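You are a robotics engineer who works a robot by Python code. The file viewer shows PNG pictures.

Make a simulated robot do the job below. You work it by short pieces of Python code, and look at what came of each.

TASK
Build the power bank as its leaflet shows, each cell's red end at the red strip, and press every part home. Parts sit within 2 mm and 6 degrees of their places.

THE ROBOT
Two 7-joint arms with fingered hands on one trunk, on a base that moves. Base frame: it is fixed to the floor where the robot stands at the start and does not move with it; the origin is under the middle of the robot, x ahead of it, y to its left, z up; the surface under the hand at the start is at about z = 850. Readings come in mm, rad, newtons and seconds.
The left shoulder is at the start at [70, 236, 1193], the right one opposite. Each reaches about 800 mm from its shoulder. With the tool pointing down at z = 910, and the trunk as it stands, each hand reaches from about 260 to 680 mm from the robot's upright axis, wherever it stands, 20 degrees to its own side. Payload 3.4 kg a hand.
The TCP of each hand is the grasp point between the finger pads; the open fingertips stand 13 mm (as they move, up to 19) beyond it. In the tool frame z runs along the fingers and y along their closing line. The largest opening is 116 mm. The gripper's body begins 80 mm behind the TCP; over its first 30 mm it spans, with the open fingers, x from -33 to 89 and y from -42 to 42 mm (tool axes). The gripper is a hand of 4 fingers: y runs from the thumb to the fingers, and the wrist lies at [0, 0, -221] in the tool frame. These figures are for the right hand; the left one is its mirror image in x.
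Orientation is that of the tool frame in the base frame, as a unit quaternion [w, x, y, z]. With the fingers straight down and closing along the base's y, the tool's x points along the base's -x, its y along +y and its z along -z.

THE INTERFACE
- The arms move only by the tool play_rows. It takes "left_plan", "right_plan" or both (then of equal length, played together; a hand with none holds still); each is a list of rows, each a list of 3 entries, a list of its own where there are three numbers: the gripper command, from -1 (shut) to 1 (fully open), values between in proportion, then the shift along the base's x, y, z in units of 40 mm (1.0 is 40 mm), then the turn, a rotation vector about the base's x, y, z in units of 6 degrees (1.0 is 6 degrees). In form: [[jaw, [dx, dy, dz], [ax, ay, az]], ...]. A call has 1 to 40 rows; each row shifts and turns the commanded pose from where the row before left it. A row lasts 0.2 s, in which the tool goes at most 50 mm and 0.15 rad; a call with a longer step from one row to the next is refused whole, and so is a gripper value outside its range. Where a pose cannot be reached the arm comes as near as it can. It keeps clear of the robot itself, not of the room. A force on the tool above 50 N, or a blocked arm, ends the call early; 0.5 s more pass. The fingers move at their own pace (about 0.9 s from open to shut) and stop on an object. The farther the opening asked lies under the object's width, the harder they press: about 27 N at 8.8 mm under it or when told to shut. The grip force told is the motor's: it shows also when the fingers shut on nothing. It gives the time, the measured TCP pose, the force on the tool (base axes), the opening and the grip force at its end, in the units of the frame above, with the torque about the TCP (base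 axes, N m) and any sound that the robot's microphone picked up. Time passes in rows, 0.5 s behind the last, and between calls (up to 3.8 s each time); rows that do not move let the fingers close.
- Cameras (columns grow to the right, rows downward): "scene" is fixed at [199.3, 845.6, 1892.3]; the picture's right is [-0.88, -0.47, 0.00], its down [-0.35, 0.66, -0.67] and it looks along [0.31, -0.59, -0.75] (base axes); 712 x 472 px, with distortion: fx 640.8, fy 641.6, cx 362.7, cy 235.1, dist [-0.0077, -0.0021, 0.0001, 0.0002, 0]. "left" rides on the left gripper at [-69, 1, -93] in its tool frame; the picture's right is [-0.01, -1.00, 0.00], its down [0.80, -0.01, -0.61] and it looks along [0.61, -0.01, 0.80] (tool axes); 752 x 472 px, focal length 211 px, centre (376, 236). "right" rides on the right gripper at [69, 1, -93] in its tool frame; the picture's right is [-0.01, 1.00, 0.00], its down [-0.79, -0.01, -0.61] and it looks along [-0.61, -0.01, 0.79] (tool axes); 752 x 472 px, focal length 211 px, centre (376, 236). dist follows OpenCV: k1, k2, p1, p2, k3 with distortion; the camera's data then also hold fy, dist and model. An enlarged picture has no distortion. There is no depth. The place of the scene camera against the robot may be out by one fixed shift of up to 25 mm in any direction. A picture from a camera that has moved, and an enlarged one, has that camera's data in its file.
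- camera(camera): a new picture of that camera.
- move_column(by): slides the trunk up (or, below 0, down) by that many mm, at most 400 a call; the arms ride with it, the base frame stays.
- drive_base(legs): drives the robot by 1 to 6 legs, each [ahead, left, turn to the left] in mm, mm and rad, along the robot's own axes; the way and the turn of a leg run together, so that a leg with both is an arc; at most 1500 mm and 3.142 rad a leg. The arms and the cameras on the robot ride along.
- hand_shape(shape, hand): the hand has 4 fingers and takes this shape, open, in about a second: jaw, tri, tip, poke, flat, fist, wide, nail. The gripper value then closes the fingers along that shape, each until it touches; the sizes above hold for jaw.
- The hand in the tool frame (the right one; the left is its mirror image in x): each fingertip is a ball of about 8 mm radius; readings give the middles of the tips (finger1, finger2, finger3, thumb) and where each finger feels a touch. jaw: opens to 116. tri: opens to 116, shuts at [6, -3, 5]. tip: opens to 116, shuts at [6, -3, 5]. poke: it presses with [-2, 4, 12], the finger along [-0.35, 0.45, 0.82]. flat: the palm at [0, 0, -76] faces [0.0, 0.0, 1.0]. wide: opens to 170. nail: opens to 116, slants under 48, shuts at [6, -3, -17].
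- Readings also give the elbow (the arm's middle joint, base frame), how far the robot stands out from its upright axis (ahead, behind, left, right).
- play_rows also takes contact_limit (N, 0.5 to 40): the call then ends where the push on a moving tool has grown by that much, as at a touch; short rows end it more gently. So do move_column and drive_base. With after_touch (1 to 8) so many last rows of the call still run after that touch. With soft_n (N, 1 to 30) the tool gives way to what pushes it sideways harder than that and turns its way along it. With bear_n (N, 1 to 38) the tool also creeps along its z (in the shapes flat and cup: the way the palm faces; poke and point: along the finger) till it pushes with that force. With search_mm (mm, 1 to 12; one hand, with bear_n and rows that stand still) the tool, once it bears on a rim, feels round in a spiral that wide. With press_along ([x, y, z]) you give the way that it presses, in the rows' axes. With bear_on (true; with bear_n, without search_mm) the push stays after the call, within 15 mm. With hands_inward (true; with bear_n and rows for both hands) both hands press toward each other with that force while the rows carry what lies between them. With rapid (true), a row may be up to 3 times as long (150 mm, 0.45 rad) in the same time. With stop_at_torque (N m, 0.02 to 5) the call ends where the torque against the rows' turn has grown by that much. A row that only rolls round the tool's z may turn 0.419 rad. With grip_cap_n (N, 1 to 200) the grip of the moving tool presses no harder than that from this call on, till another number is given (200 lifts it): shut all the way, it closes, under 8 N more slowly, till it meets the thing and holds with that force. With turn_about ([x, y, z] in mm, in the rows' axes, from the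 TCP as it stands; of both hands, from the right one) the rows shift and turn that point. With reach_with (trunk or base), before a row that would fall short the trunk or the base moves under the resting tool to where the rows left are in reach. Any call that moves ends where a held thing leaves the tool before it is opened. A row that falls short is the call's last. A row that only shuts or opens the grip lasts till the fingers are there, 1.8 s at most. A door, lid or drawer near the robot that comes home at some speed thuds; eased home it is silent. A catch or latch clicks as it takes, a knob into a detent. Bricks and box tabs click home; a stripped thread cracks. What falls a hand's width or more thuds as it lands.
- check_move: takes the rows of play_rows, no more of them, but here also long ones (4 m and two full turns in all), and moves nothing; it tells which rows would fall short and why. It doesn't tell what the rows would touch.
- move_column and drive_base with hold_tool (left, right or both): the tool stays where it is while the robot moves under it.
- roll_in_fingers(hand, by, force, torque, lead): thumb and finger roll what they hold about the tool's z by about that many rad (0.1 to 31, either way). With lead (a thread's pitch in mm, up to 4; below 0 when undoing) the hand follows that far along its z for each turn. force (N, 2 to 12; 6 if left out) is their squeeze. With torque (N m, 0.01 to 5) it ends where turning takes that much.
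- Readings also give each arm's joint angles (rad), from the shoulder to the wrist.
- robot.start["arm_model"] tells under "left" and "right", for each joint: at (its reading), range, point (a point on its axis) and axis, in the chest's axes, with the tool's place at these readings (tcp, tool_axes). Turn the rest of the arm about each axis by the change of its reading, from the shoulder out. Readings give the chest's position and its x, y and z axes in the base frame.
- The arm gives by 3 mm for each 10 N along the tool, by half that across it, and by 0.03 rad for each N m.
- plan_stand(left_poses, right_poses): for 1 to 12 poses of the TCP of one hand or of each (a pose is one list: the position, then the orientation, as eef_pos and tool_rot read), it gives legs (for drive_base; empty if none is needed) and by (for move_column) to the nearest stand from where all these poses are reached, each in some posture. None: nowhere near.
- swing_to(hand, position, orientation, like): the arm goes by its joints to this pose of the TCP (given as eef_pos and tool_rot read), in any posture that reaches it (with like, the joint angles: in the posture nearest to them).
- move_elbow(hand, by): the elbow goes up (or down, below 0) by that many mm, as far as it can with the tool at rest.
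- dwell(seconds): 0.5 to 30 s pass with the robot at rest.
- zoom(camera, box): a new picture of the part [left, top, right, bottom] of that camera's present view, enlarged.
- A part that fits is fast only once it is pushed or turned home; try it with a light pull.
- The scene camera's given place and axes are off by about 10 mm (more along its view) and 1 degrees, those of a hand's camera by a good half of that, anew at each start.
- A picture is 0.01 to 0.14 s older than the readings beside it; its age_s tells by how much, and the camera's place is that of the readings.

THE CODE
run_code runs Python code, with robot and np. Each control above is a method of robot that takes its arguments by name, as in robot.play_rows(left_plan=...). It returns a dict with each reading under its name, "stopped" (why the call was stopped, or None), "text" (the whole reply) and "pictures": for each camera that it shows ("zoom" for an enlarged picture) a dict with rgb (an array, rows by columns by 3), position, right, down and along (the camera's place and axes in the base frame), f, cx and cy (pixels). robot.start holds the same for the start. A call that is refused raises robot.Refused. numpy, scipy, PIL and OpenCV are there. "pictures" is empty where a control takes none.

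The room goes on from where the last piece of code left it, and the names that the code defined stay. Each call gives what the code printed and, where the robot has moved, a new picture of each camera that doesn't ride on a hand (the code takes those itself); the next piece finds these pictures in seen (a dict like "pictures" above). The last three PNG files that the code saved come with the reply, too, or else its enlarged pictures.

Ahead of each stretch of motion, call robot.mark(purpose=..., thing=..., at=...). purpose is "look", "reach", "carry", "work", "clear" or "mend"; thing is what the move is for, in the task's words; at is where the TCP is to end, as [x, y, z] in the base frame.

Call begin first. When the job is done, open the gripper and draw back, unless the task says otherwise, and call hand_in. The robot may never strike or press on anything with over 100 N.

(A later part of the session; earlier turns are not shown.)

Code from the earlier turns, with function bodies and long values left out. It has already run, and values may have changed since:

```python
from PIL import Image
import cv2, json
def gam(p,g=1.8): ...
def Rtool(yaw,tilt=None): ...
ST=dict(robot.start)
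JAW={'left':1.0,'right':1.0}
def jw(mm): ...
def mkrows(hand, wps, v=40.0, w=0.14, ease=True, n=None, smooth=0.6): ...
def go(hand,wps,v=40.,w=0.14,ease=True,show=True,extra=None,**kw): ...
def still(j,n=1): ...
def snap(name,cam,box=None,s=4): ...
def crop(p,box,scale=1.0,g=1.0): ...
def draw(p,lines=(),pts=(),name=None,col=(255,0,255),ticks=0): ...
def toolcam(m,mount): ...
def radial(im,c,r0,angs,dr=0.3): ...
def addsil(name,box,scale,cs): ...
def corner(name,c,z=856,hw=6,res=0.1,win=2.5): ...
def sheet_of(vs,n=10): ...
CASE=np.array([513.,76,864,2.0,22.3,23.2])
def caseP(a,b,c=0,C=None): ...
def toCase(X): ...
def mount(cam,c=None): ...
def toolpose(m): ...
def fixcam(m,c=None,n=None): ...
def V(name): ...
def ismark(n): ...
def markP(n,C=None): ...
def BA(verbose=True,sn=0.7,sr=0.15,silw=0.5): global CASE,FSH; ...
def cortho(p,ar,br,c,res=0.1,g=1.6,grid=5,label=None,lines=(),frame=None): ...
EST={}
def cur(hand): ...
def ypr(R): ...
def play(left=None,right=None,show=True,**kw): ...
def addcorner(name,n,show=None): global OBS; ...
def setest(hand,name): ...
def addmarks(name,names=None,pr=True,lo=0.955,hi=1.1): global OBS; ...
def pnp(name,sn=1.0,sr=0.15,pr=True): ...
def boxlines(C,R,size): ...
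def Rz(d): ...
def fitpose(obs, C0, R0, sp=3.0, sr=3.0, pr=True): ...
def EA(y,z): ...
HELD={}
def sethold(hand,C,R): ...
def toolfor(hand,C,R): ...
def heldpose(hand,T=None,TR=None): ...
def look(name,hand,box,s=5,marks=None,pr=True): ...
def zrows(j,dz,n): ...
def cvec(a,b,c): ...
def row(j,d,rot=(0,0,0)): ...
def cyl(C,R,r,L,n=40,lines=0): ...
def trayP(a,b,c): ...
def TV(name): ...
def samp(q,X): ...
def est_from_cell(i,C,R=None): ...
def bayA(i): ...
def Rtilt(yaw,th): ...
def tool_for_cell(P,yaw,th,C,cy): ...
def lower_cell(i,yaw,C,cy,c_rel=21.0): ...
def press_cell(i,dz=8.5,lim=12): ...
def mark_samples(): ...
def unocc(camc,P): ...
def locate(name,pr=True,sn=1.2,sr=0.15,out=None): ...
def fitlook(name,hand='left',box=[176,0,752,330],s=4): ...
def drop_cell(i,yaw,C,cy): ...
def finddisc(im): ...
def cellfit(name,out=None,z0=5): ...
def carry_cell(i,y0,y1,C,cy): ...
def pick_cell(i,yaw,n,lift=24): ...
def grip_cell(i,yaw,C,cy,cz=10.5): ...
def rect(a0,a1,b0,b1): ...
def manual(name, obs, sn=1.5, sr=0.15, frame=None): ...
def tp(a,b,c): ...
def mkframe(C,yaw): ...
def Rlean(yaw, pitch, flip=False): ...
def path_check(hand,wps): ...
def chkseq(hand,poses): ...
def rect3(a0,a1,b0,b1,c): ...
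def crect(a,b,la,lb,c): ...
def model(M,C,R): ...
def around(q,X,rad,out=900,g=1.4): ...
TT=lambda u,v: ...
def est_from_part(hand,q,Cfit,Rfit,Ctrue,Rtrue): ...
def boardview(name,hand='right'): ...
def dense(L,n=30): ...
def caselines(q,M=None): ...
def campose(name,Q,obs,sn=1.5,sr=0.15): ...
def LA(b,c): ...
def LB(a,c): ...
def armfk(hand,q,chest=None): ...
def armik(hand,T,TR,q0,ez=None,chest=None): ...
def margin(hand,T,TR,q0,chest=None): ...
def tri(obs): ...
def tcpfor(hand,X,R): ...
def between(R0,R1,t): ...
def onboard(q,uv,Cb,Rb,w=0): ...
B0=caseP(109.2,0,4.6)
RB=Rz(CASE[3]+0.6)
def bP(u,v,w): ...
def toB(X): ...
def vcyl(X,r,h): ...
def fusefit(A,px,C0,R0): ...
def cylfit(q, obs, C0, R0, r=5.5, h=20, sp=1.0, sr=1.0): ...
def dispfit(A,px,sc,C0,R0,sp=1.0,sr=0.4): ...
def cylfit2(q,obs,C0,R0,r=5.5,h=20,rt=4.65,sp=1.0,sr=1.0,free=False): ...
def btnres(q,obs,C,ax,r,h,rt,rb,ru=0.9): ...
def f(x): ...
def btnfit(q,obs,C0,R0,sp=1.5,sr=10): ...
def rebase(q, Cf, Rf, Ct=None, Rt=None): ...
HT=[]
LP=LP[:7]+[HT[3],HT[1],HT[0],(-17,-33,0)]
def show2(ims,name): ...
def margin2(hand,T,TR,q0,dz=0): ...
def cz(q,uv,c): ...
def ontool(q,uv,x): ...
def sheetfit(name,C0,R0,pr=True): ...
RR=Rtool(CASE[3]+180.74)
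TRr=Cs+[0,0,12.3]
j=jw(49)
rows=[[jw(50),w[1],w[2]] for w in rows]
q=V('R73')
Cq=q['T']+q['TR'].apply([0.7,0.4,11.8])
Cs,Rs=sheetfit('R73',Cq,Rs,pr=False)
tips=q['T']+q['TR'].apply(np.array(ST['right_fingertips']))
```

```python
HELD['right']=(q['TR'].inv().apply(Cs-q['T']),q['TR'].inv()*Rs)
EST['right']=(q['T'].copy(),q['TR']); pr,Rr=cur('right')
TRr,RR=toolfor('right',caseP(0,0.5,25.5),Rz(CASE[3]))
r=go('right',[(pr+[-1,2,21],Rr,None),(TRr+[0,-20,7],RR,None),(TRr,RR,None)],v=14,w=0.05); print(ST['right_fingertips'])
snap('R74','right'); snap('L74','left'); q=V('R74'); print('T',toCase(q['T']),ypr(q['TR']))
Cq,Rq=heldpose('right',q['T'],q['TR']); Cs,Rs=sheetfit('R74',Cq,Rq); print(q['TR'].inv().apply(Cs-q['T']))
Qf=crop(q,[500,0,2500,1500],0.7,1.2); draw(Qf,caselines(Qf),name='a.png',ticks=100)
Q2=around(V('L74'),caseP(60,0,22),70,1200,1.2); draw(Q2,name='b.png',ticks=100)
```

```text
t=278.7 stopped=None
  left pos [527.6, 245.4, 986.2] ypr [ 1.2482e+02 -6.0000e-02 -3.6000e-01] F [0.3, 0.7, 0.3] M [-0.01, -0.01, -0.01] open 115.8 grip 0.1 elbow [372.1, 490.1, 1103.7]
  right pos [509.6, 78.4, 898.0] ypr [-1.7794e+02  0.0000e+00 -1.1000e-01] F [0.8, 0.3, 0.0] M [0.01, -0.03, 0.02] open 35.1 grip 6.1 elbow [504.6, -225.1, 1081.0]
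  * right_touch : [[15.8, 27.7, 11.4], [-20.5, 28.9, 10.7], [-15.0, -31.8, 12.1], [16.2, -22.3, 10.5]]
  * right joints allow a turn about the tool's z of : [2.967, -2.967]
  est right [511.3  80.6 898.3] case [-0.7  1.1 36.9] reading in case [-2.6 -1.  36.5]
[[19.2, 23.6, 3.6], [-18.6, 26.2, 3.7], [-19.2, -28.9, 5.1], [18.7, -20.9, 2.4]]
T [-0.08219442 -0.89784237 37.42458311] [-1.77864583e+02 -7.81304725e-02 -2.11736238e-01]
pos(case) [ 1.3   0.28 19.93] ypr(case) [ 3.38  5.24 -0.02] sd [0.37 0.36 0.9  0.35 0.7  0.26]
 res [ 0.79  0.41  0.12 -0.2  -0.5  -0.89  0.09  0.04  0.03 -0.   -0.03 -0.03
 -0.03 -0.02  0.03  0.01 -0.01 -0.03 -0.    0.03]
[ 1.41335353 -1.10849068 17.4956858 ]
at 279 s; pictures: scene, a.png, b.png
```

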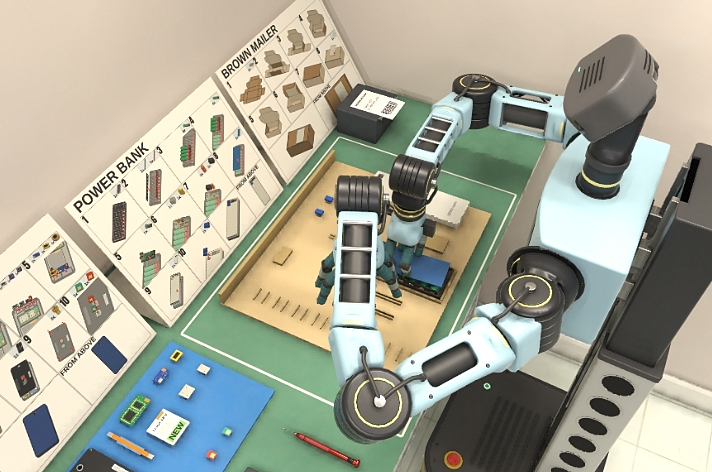

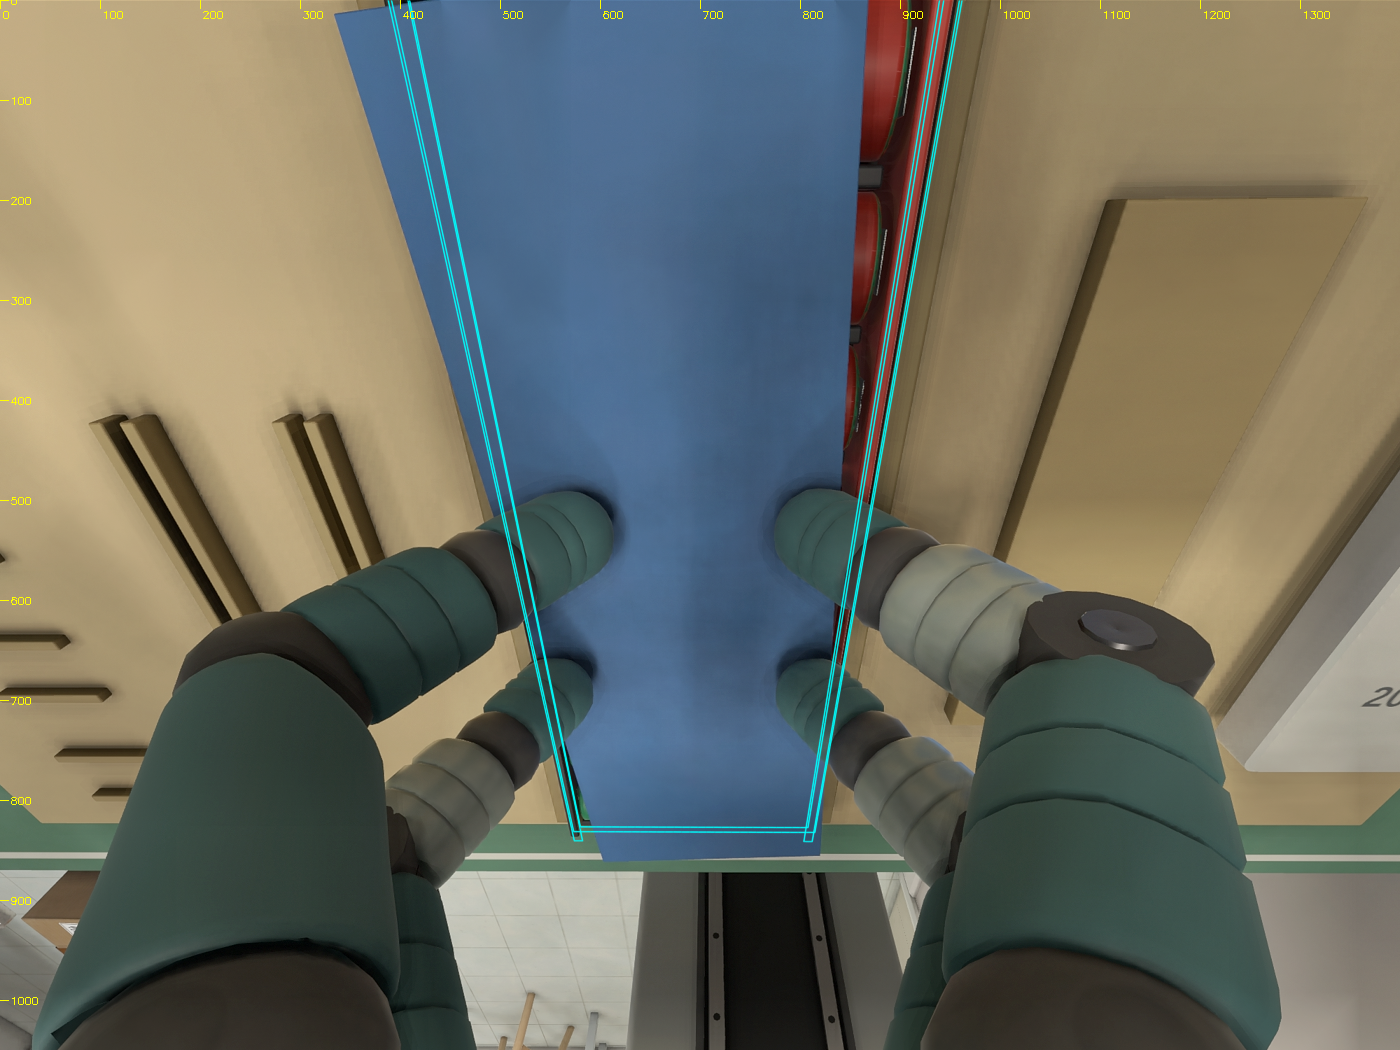

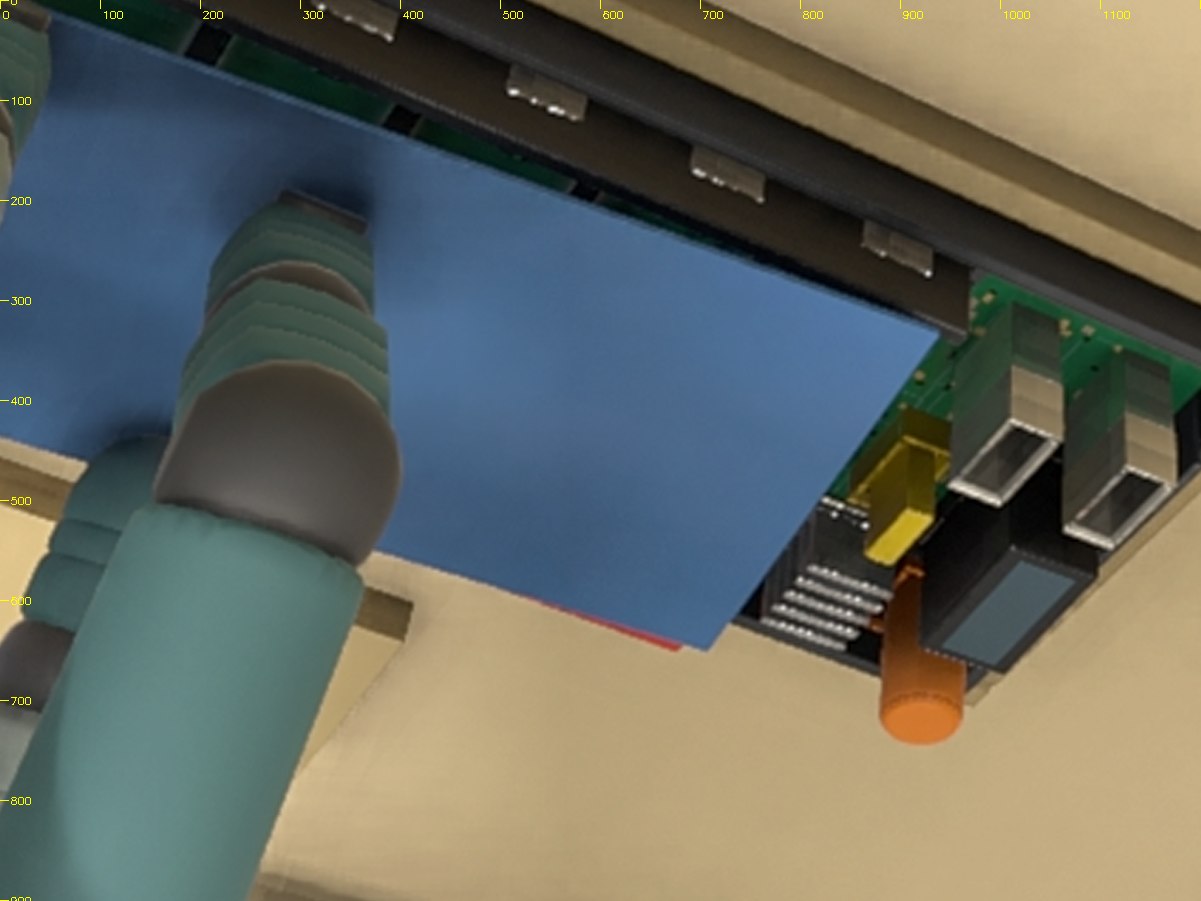

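```python
LP2=LP[:7]+[HT[3],HT[1],HT[0]]
Cl,Rl_=fitpose([(Q2,m,p) for m,p in zip(LP2,[(1009,417),(1061,440),(998,506),(947,484),(1124,464),(1176,486),(1062,528),(810,567),(763,621),(843,649)])],B0,RB*Rz(0.4),sp=1.5,sr=0.3)
Q2c=campose('L74',Q2,[((87.65,36,20),(968,333)),((87.65,-36,20),(677,652)),(((-80,33.5,20),(87,33.5,20)),(400,107)),(((-80,33.5,20),(87,33.5,20)),(700,234)),((109.2-11.5-0.5,30,23.3),(1009,417)),((109.2+4.5-0.28,15.95,23.3),(1062,528))])
L,W=86.9,31.9
obs=[(Qf,(L,W,0),(335,13)),(Qf,(-L,W,0),(603,861)),(Qf,(-L,-W,0),(820,856)),(Qf,((-L,-W,0),(L,-W,0)),(868,0)),(Qf,((-L,-W,0),(L,-W,0)),(841,480)),(Qf,((-L,W,0),(L,W,0)),(470,440))]
Cs,Rs=fitpose(obs,caseP(0,2,25),Rz(CASE[3]+6),sp=5,sr=5); print(np.round(toCase(Cs+Rs.apply(rect3(-L,L,-W,W,0)[:4])),1),q['TR'].inv().apply(Cs-q['T']))
Cs2,Rs2=fitpose([(Q2c,(L,W,0),(938,335)),(Q2c,(L,-W,0),(707,651)),(Q2c,((-L,W,0),(L,W,0)),(100,34)),(Q2c,((-L,-W,0),(L,-W,0)),(20,443))],Cs,Rs,sp=1.5,sr=0.3); print(np.round(toCase(Cs2+Rs2.apply(rect3(-L,L,-W,W,0)[:4])),1))
print(np.round(Rs.inv().apply(q['T']+q['TR'].apply(np.array(ST['right_fingertips']))-Cs),1))
show2([cortho(q,(-10,90),(-50,-20),20,res=0.1,g=1.5,grid=5),cortho(q,(-100,-40),(-50,50),20,res=0.15,g=1.5,grid=5)],'a.png')
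s=snap('S38','scene',[385,225,470,305],6); Image.fromarray(cv2.resize(gam(s['rgb'],1.3),None,fx=2,fy=2,interpolation=cv2.INTER_CUBIC)).save('c.png')
```

```text
pos(case) [109.07   0.77   3.65] ypr(case) [ 1.23 -0.02 -0.26] sd [0.43 0.72 0.62 0.17 0.26 0.16]
 res [ 0.01 -0.13  0.07  0.15 -0.    0.05 -0.03 -0.24 -0.17 -0.06  0.11  0.2
 -0.01 -0.24 -0.14  0.38  0.16  0.06 -0.01 -0.11]
L74 res [-0.04 -0.05  0.1  -0.03 -0.03 -0.19 -0.17  0.22  0.01  0.1 ] 
  vision [ 20.81 165.61 125.36] [ 1.2489e+02 -4.0000e-02 -2.2000e-01] camdata [ 20.71 165.95 123.42] reading [ 21.04 165.31 124.73]
pos(case) [-0.66  1.93 26.31] ypr(case) [ 4.65 -0.01 -1.41] sd [0.17 0.07 0.15 0.24 0.14 0.06]
 res [ 0.01  0.03 -0.07 -0.01  0.06 -0.01  0.01  0.01 -0.01]
[[-84.7 -36.9  27.1]
 [ 88.5 -22.8  27.1]
 [ 83.4  40.8  25.5]
 [-89.9  26.7  25.5]] [-0.55449805 -2.78850421 11.12605789]
pos(case) [-2.34  0.85 26.45] ypr(case) [ 4.53  0.03 -1.35] sd [0.48 0.82 0.75 0.22 0.17 0.17]
 res [-0.    0.04 -0.01 -0.05 -0.02  0.03]
[[-86.5 -37.8  27.2]
 [ 86.8 -24.1  27.2]
 [ 81.8  39.5  25.7]
 [-91.5  25.8  25.7]]
[[ 17.7 -28.    6.7]
 [-20.2 -27.7   6.7]
 [-16.6  27.3   6.8]
 [ 20.6  16.3   9.2]]
at 279 s; pictures: a.png, c.png
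```

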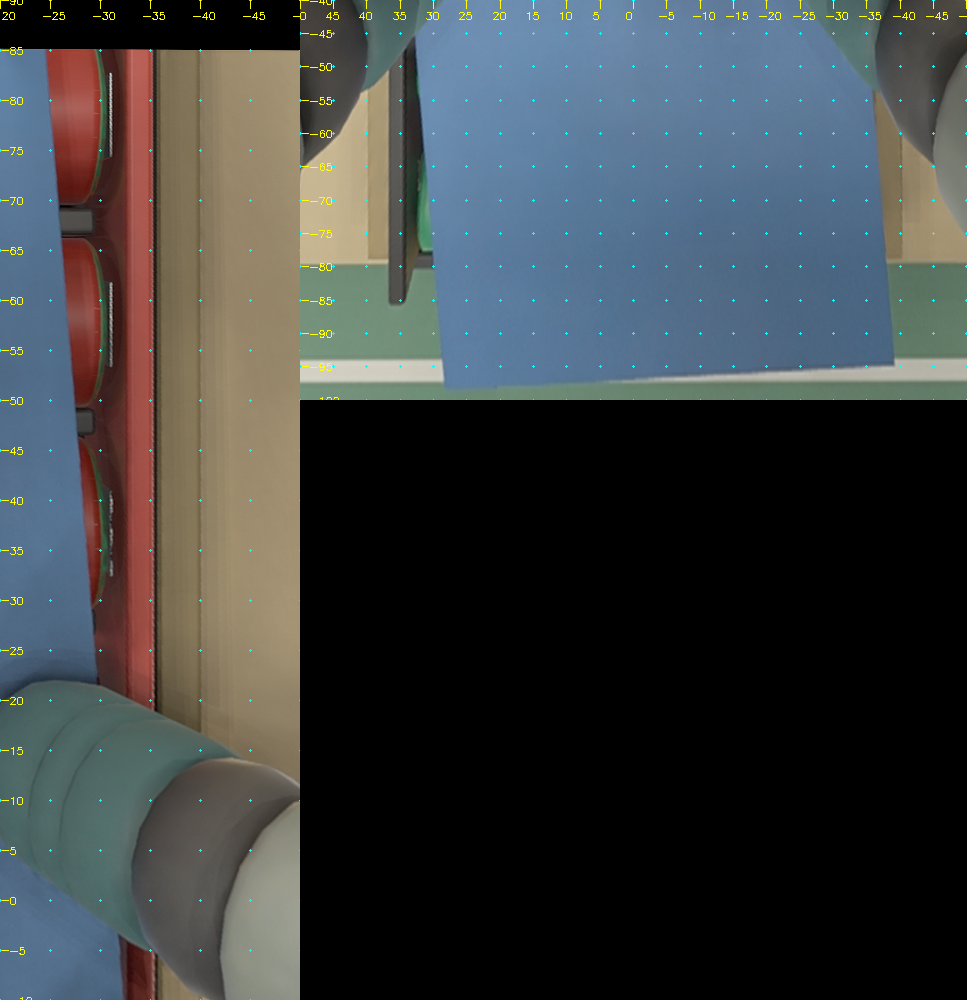

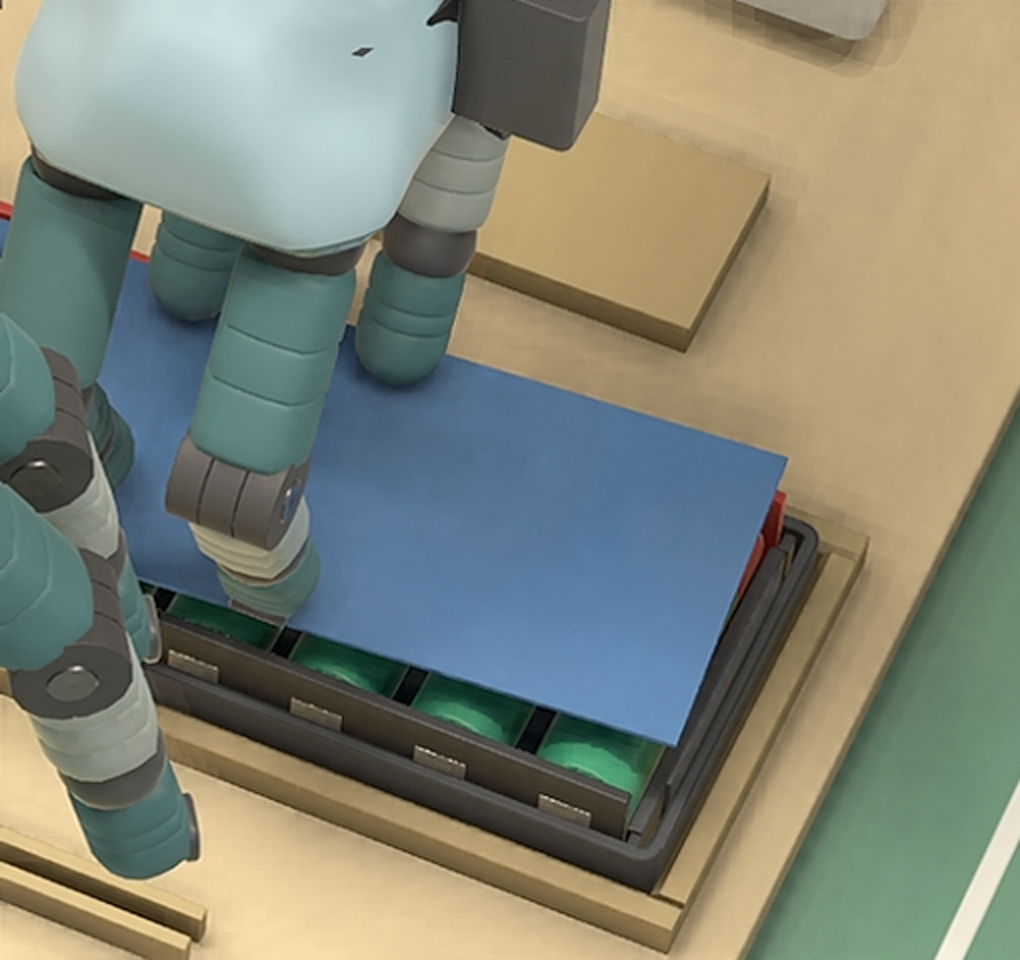

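```python
est_from_part('right',q,Cs,Rs,caseP(-1.8,1.05,26.6),Rs)
HELD['right']=(q['TR'].inv().apply(Cs-q['T']),q['TR'].inv()*Rs)
TRr,RR=toolfor('right',caseP(0,0,22.7),Rz(CASE[3]))
r=go('right',[(TRr+[0,0,2],RR,None),(TRr,RR,None)],v=3,w=0.04,contact_limit=2.5); print(ST['right_fingertips'])
snap('R75','right'); snap('L75','left'); q=V('R75'); print('T',toCase(q['T']),ypr(q['TR']))
Cq,Rq=heldpose('right',q['T'],q['TR']); Cs,Rs=sheetfit('R75',Cq,Rq); print(q['TR'].inv().apply(Cs-q['T']))
show2([cortho(q,(-10,90),(-45,-20),20,res=0.1,g=1.5,grid=5),cortho(q,(-10,90),(20,45),20,res=0.1,g=1.5,grid=5),cortho(q,(-100,-40),(-50,50),20,res=0.15,g=1.5,grid=5)],'a.png')
Q2=around(V('L75'),caseP(60,0,22),70,1200,1.2); draw(Q2,name='b.png',ticks=100)
```

```text
t=280.0 stopped=None
  left pos [527.6, 245.5, 986.1] ypr [ 1.2482e+02 -6.0000e-02 -3.6000e-01] F [-0.1, -0.2, -0.8] M [-0.04, -0.01, -0.03] open 115.8 grip 0.1 elbow [372.1, 490.1, 1103.7]
  right pos [510.7, 76.8, 893.6] ypr [ 1.7748e+02 -1.5000e-01 -1.4900e+00] F [0.0, -0.1, 0.2] M [-0.04, 0.0, 0.01] open 35.1 grip 6.0 elbow [507.0, -233.2, 1078.2]
  * right_touch : [[16.1, 26.8, 10.8], [-21.9, 29.1, 11.5], [-14.7, -31.7, 12.8], [17.4, -22.1, 11.1]]
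  * right joints allow a turn about the tool's z of : [2.967, -3.142]
  est right [512.6  76.3 895.2] case [ 0.4 -3.1 33.7] reading in case [-1.5 -2.6 32.1]
[[19.2, 23.6, 3.6], [-18.6, 26.2, 3.7], [-19.2, -28.9, 5.1], [18.7, -20.9, 2.4]]
T [-1.43773342 -1.0657472  33.44624278] [177.40732091  -0.30626771  -1.3766044 ]
pos(case) [-1.43  1.96 22.84] ypr(case) [-0.06  0.1   0.11] sd [0.28 0.05 0.11 0.24 0.09 0.03]
 res [ 0.08 -0.01 -0.01 -0.02 -0.01 -0.04 -0.    0.   -0.    0.   -0.    0.01
  0.    0.   -0.04 -0.   -0.03  0.02  0.03  0.04  0.   -0.01 -0.   -0.
  0.   -0.   -0.   -0.02 -0.03  0.01  0.03  0.05  0.01 -0.06]
[-0.17341349 -2.76303071 10.67358413]
at 280 s; pictures: scene, a.png, b.png
```

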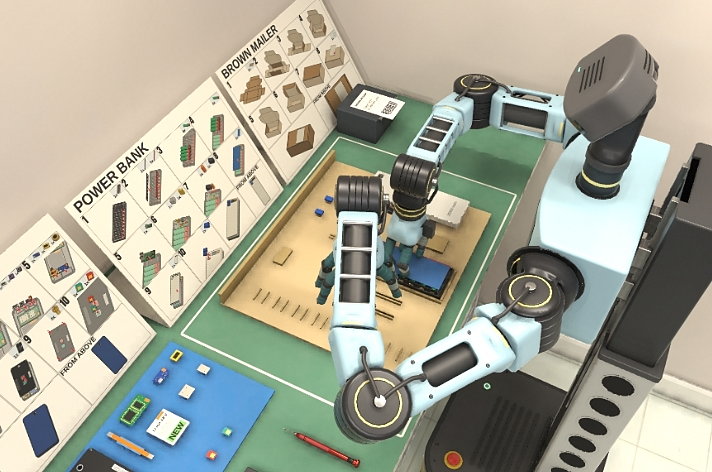

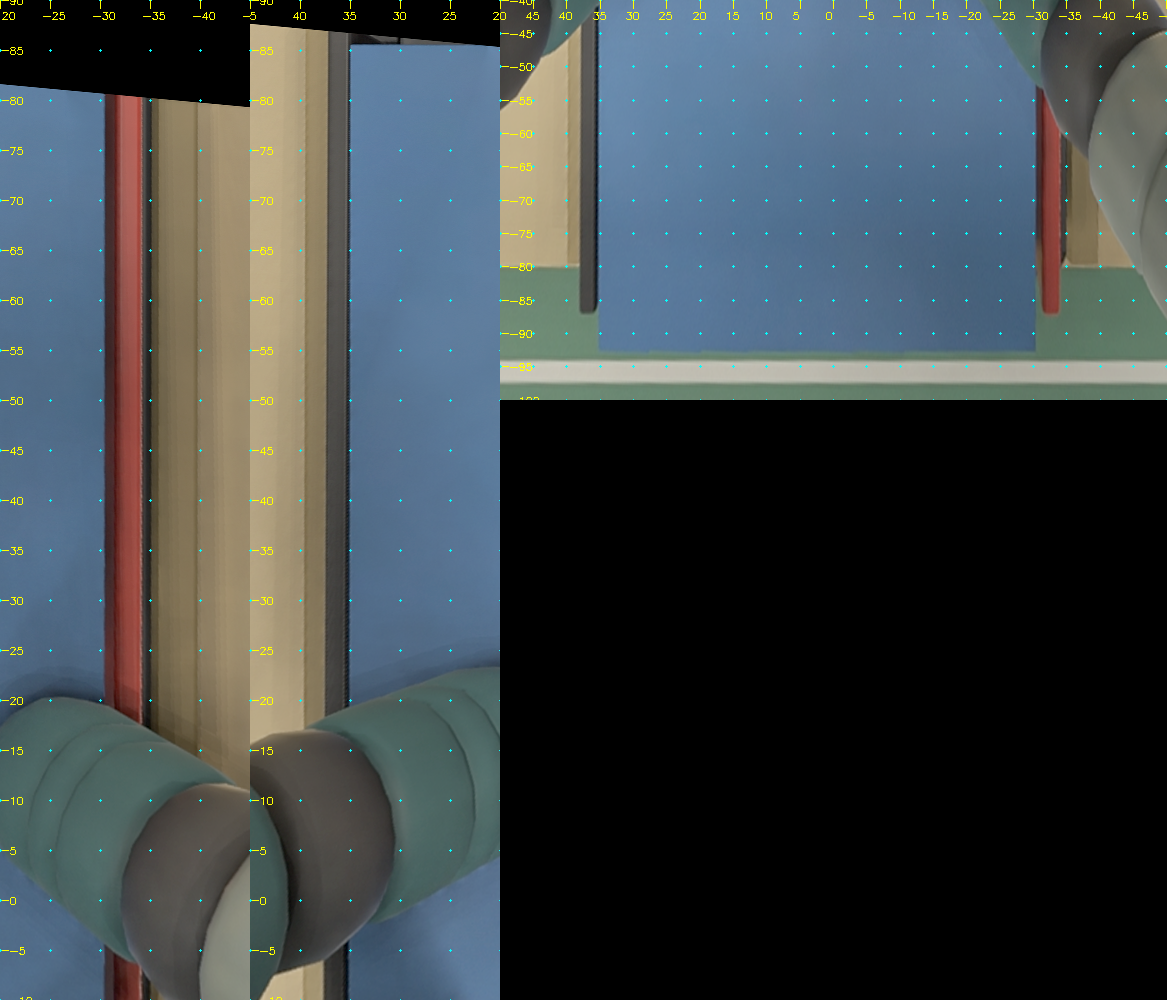

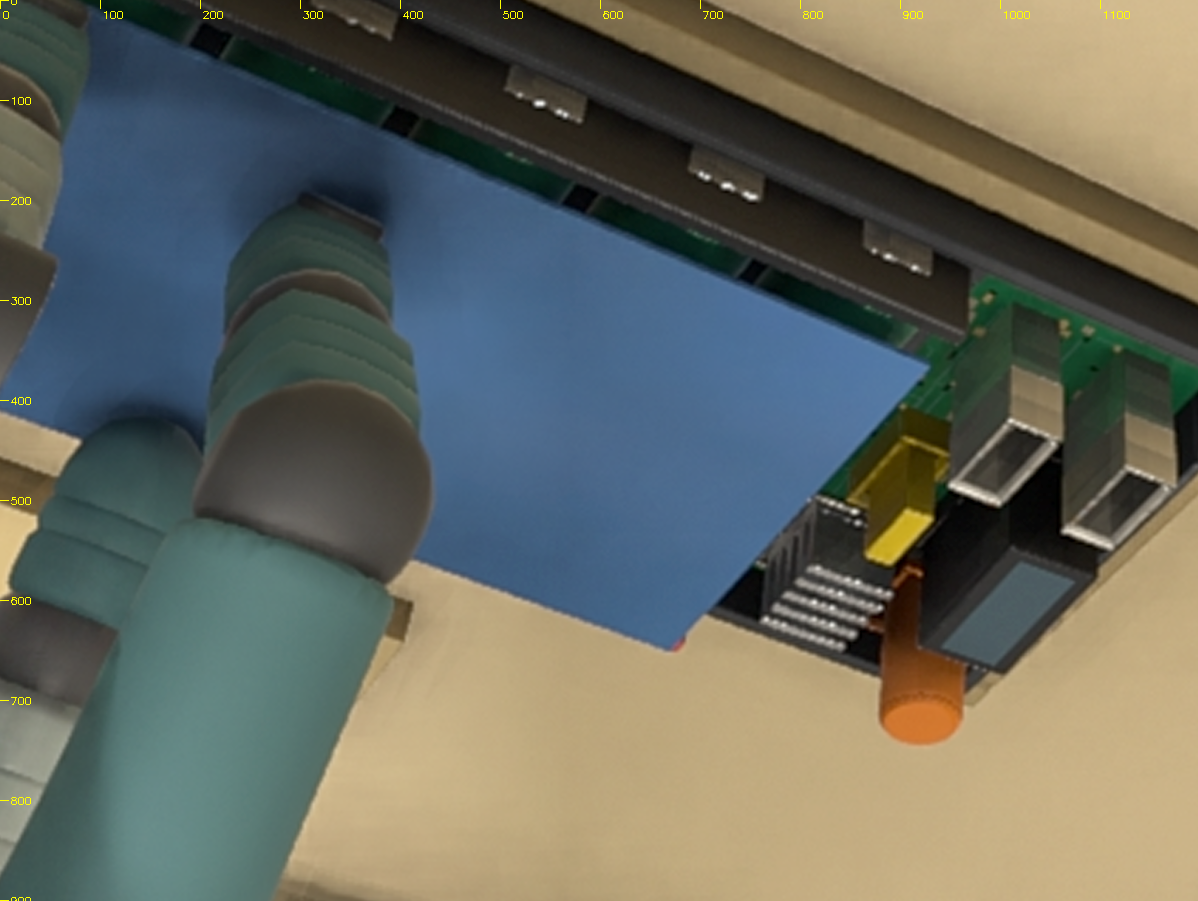

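```python
import inspect
print(JAW, EST)
print(cur('right'))
```

```text
{'left': 1.0, 'right': -1.0} {'left': (array([526.5751851 , 245.05201147, 986.47365031]), Rotation.from_matrix(array([[ 5.73576436e-01, -8.19152044e-01, -6.76403209e-17],
                            [-8.19152044e-01, -5.73576436e-01,  3.91227142e-17],
                            [-7.08443455e-17,  3.29678401e-17, -1.00000000e+00]]))), 'right': (array([512.58005546,  76.34875829, 895.21439115]), Rotation.from_matrix(array([[ 0.99903509, -0.04386142, -0.00224969],
                            [-0.04377999, -0.99863725,  0.02840708],
                            [-0.0034926 , -0.02828118, -0.99959391]])))}
(array([512.58005546,  76.34875829, 895.21439115]), Rotation.from_matrix(array([[ 0.99903509, -0.04386142, -0.00224969],
                            [-0.04377999, -0.99863725,  0.02840708],
                            [-0.0034926 , -0.02828118, -0.99959391]])))
at 280 s; pictures: none, as the robot has not moved
```

```python
snap('R76','right'); snap('L76','left')
q=V('R76'); Cs2,Rs2=sheetfit('R76',Cs,Rs)[:2]
print(toCase(Cs2), ypr(Rs2))
show2([cortho(q,(-100,110),(-55,55),20.5,0.2,1.4,10), around(V('L76'),caseP(30,0,22),90,1000)],'a')
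```

```text
pos(case) [-1.46  1.97 22.84] ypr(case) [-0.06  0.1   0.1 ] sd [0.28 0.05 0.11 0.23 0.09 0.03]
 res [ 0.07  0.    0.01 -0.04 -0.01 -0.05 -0.    0.   -0.    0.   -0.    0.01
  0.01  0.   -0.04 -0.   -0.03  0.03  0.02  0.04 -0.02 -0.01 -0.01 -0.01
 -0.    0.02  0.01 -0.02 -0.03  0.    0.05  0.05 -0.   -0.05]
[-1.46060633  1.96590024 22.83917067] [-1.78133914e+02 -9.70882048e-02  1.79895534e+02]
Traceback (most recent call last):
  File "code199", line 4, in <module>
    show2([cortho(q,(-100,110),(-55,55),20.5,0.2,1.4,10), around(V('L76'),caseP(30,0,22),90,1000)],'a')
    ~~~~~^^^^^^^^^^^^^^^^^^^^^^^^^^^^^^^^^^^^^^^^^^^^^^^^^^^^^^^^^^^^^^^^^^^^^^^^^^^^^^^^^^^^^^^^^^^^^^
  File "code172", line 2, in show2
    h=max(i.shape[0] for i in ims); Image.fromarray(np.hstack([np.pad(i,((0,h-i.shape[0]),(0,0),(0,0))) for i in ims])).save(name)
  File "code172", line 2, in <genexpr>
    h=max(i.shape[0] for i in ims); Image.fromarray(np.hstack([np.pad(i,((0,h-i.shape[0]),(0,0),(0,0))) for i in ims])).save(name)
          ^^^^^^^
AttributeError: 'dict' object has no attribute 'shape'
at 280 s; pictures: 3218_zoom.png, 3219_zoom.png, 3220_zoom.png
```

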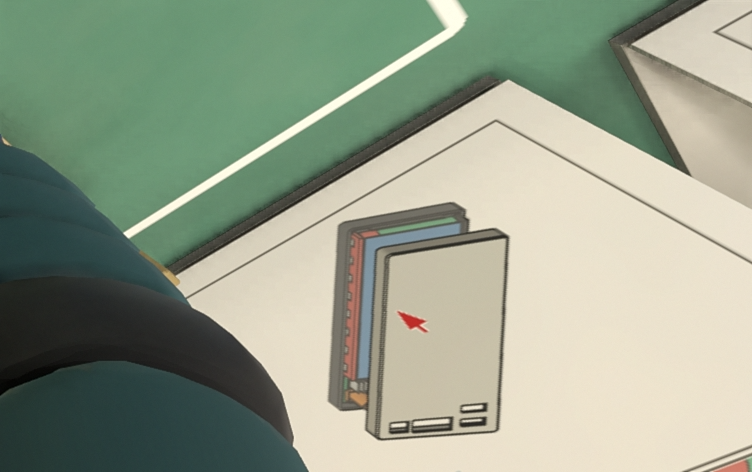

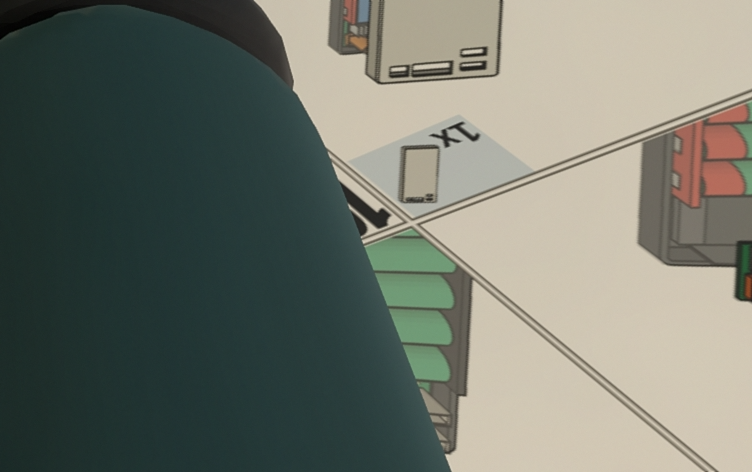

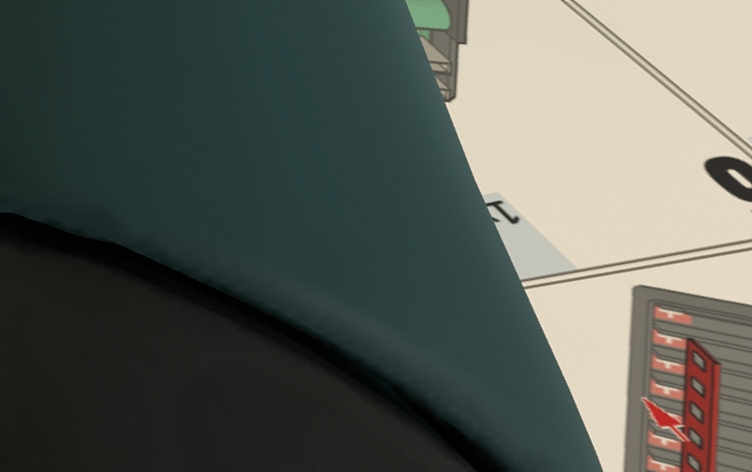

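```python
show2([cortho(q,(-100,110),(-55,55),20.5,0.2,1.4,10), around(V('L76'),caseP(30,0,22),90,1000)['rgb']],'a.png')
```

```text
at 280 s; pictures: a.png
```

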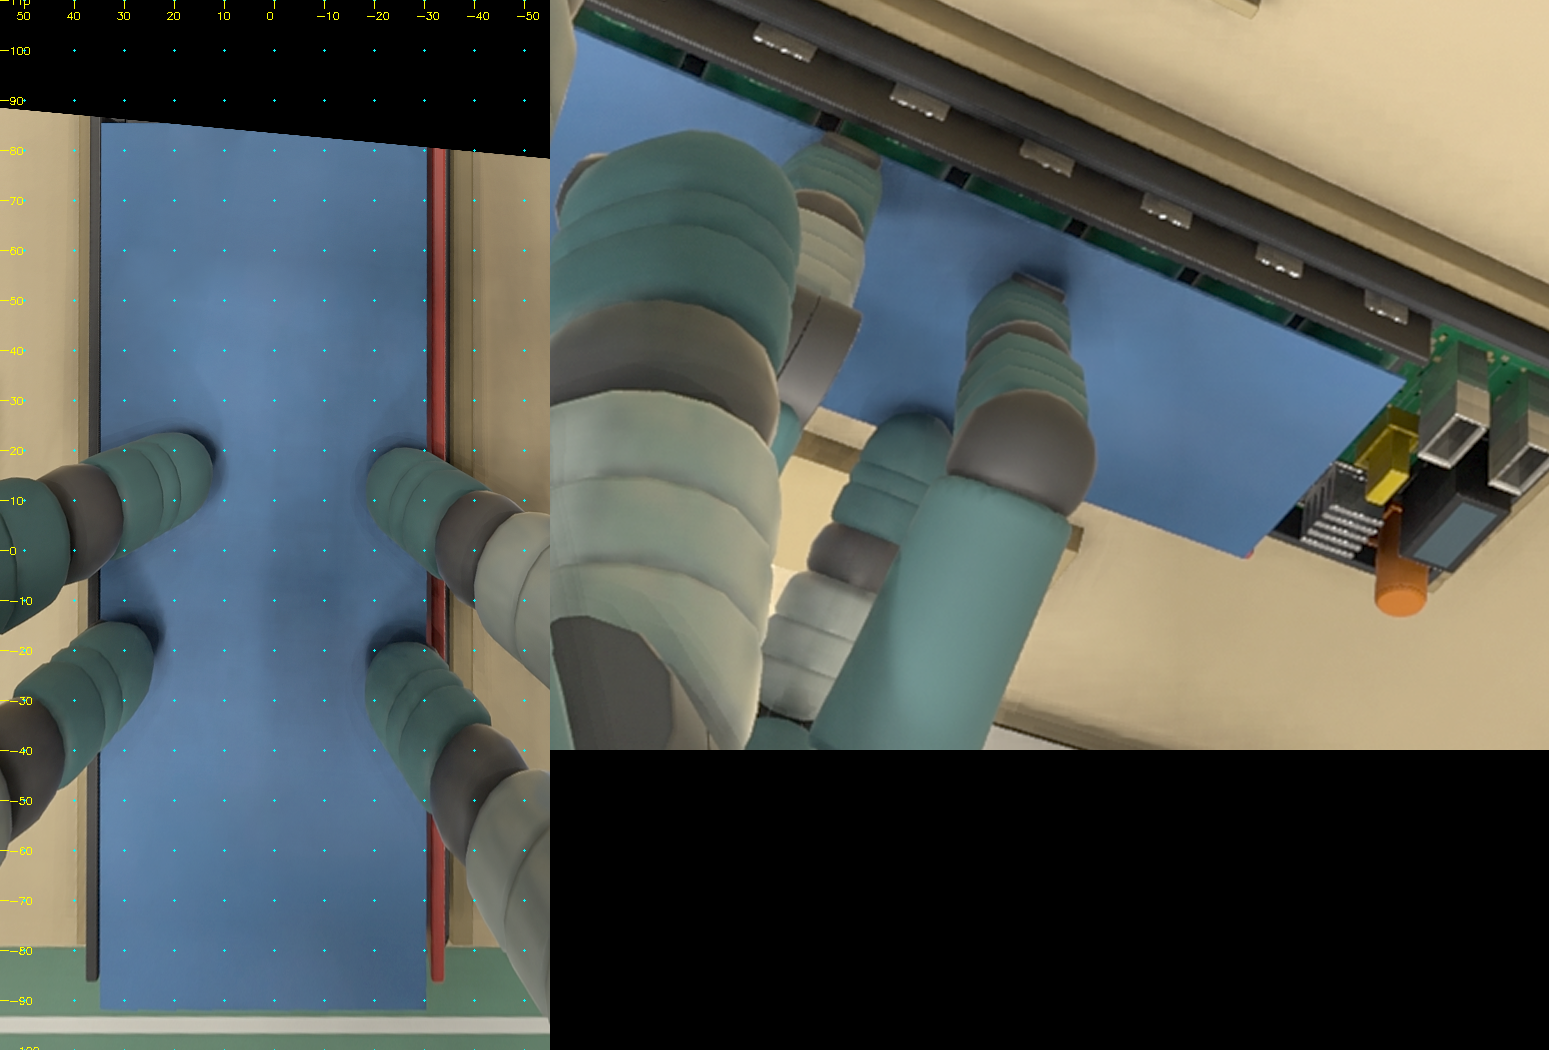

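```python
p,R=cur('right')
d=cvec(2.0,0,0) if len(inspect.signature(cvec).parameters)==3 else cvec([2.0,0,0])
print(d)
robot.mark(purpose='carry',thing='blue sheet',at=[float(x) for x in p+d+np.array([0,0,-1.5])])
r=play(right=[row(-1,np.array(d)*0.5+[0,0,-0.3]),row(-1,np.array(d)*0.5+[0,0,-0.5]),row(-1,[0,0,-0.7])],contact_limit=2.5)
snap('R77','right'); snap('L77','left')
q=V('R77'); Cs,Rs=sheetfit('R77',Cs+d+np.array([0,0,-1.5]),Rs)[:2]
show2([cortho(q,(-100,110),(-55,55),20,0.2,1.4,10), around(V('L77'),caseP(60,0,22),70,1100)['rgb']],'a.png')
```

```text
[1.9988736  0.06711419 0.        ]
t=281.0 stopped=None
  left pos [527.6, 245.4, 986.2] ypr [ 1.2482e+02 -6.0000e-02 -3.6000e-01] F [0.4, -0.2, -0.1] M [0.03, 0.02, -0.05] open 115.8 grip 0.1 elbow [372.1, 490.1, 1103.7]
  right pos [512.5, 77.3, 892.2] ypr [ 1.7737e+02 -1.5000e-01 -1.4900e+00] F [0.8, -0.8, 0.7] M [-0.06, 0.01, -0.01] open 35.1 grip 6.3 elbow [507.7, -232.3, 1077.6]
  * right_touch : [[15.2, 26.7, 10.9], [-21.2, 28.6, 10.6], [-14.9, -32.0, 11.9], [16.5, -22.2, 10.7]]
  * right joints allow a turn about the tool's z of : [2.967, -3.142]
  est right [514.6  76.4 893.7] case [ 2.4 -3.1 32.2] reading in case [ 0.3 -2.2 30.7]
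pos(case) [ 1.82  1.9  20.4 ] ypr(case) [0.02 0.17 0.16] sd [0.3  0.05 0.12 0.23 0.09 0.03]
 res [ 0.02  0.03 -0.01 -0.02 -0.03  0.    0.02  0.01 -0.    0.    0.   -0.01
 -0.01 -0.05  0.04 -0.01  0.03 -0.    0.01 -0.   -0.   -0.    0.   -0.01
  0.01 -0.02 -0.02 -0.    0.06  0.07 -0.08 -0.01]
at 281 s; pictures: scene, a.png
```

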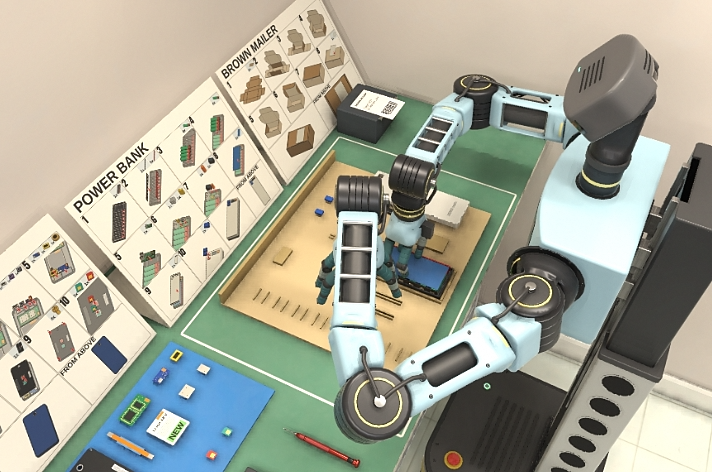

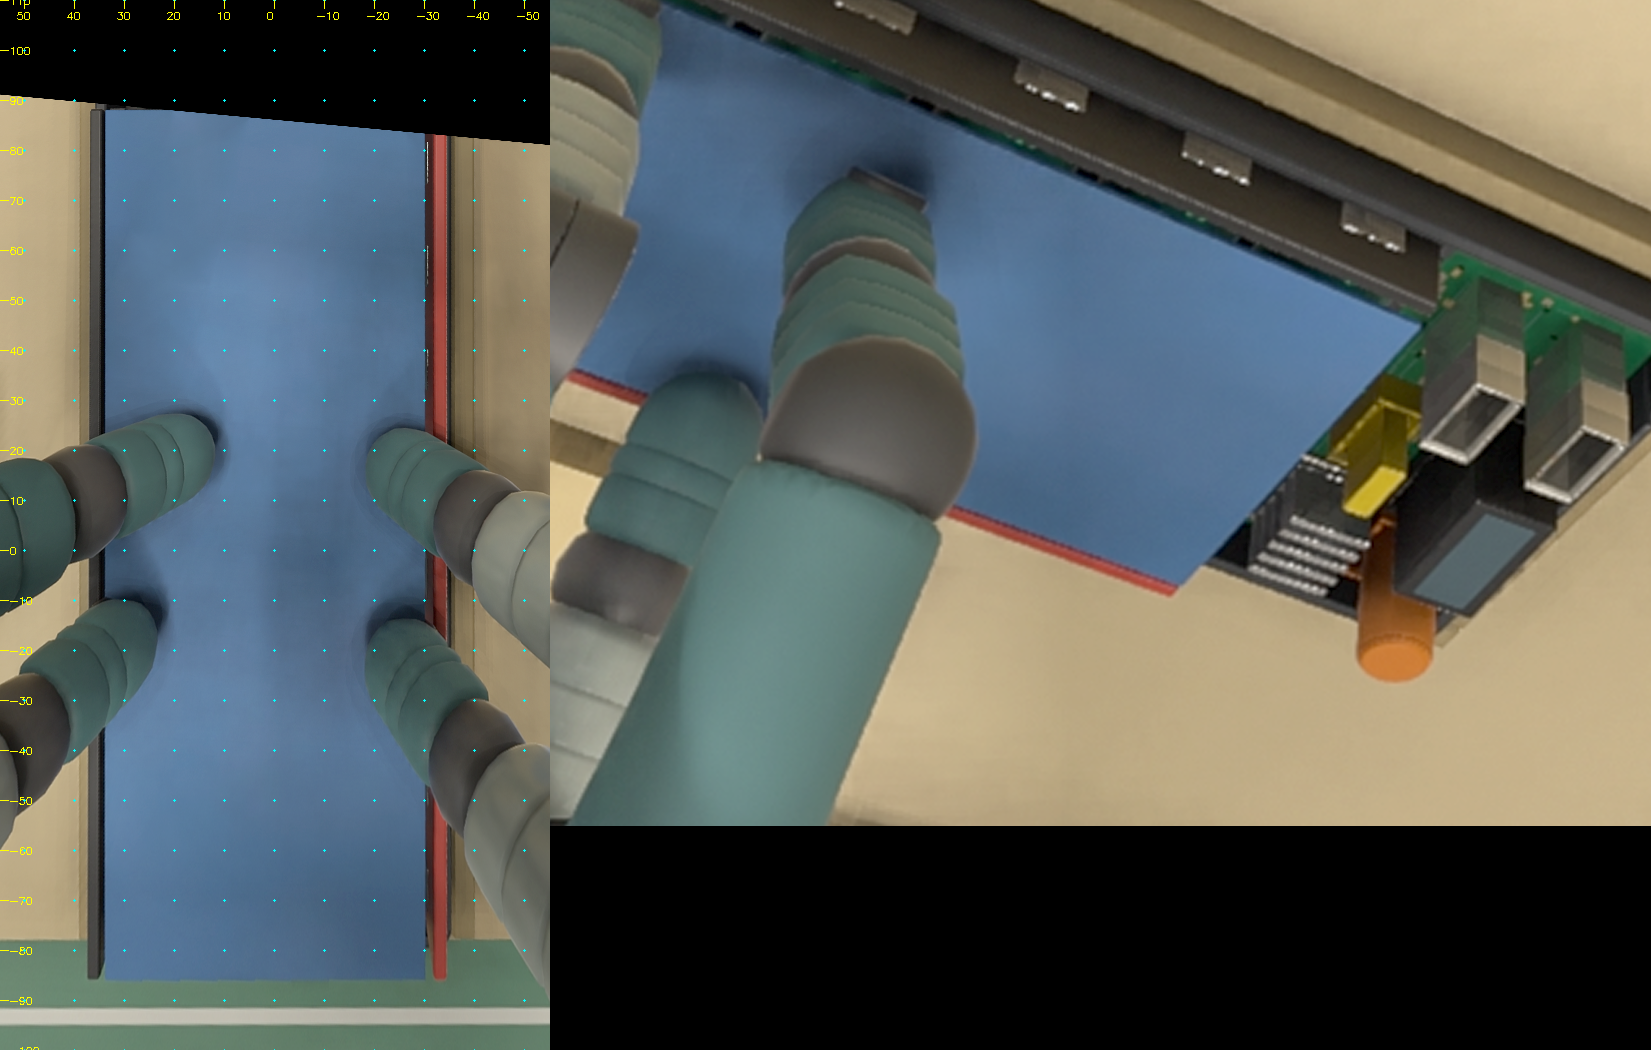

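```python
print(ST['right_fingertips'])
p,R=cur('right')
robot.mark(purpose='carry',thing='blue sheet',at=[float(x) for x in p])
r=play(right=[row(jw(w),[0,0,0]) for w in (38,43,48,52,54)])
print(ST['right_fingertips'])
snap('R78','right'); snap('L78','left')
q=V('R78'); Cs,Rs=sheetfit('R78',Cs+np.array([0,0,-1.5]),Rs)[:2]
show2([cortho(q,(-100,110),(-55,55),19,0.2,1.4,10), around(V('L78'),caseP(60,0,22),70,1100)['rgb']],'a.png')
```

```text
[[19.2, 23.6, 3.6], [-18.6, 26.2, 3.7], [-19.2, -28.9, 5.1], [18.7, -20.9, 2.4]]
t=283.4 stopped=None
  left pos [526.0, 247.3, 985.6] ypr [ 1.2497e+02  1.0000e-01 -3.1000e-01] F [-0.5, -0.1, -0.2] M [0.0, -0.01, -0.03] open 115.8 grip 0.1 elbow [374.8, 488.0, 1105.6]
  right pos [513.7, 80.3, 893.4] ypr [ 1.7771e+02 -1.5000e-01 -1.6000e+00] F [0.0, 10.2, 1.7] M [0.02, -0.05, 0.1] open 52.5 grip 0.0 elbow [507.4, -231.6, 1078.8]
  * left_mean force : [0.05, -0.12, -0.07]
  * right_mean force : [-0.08, 4.2, 1.71]
  * right_touch : [[23.2, 35.2, 11.8], [-14.2, 38.3, 12.0], None, None]
  * right joints allow a turn about the tool's z of : [2.967, -3.142]
  * heard : pop, pop
  est right [514.6  76.4 893.7] case [ 2.4 -3.1 32.2] reading in case [ 1.6  0.8 31.9]
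[[18.3, 32.0, 4.4], [-18.7, 33.8, 4.0], [-20.2, -35.9, 4.6], [19.3, -35.1, 5.2]]
pos(case) [ 2.42  0.93 19.14] ypr(case) [-0.04  0.27  0.29] sd [0.27 0.05 0.11 0.24 0.09 0.03]
 res [ 0.   -0.01  0.01  0.01 -0.02  0.01  0.02 -0.   -0.   -0.    0.01  0.
  0.   -0.01 -0.02  0.01 -0.02  0.03  0.03 -0.03 -0.04  0.03  0.03 -0.05
  0.02  0.04 -0.03  0.02 -0.01 -0.02 -0.    0.01  0.01 -0.  ]
at 283 s; pictures: scene, a.png
```

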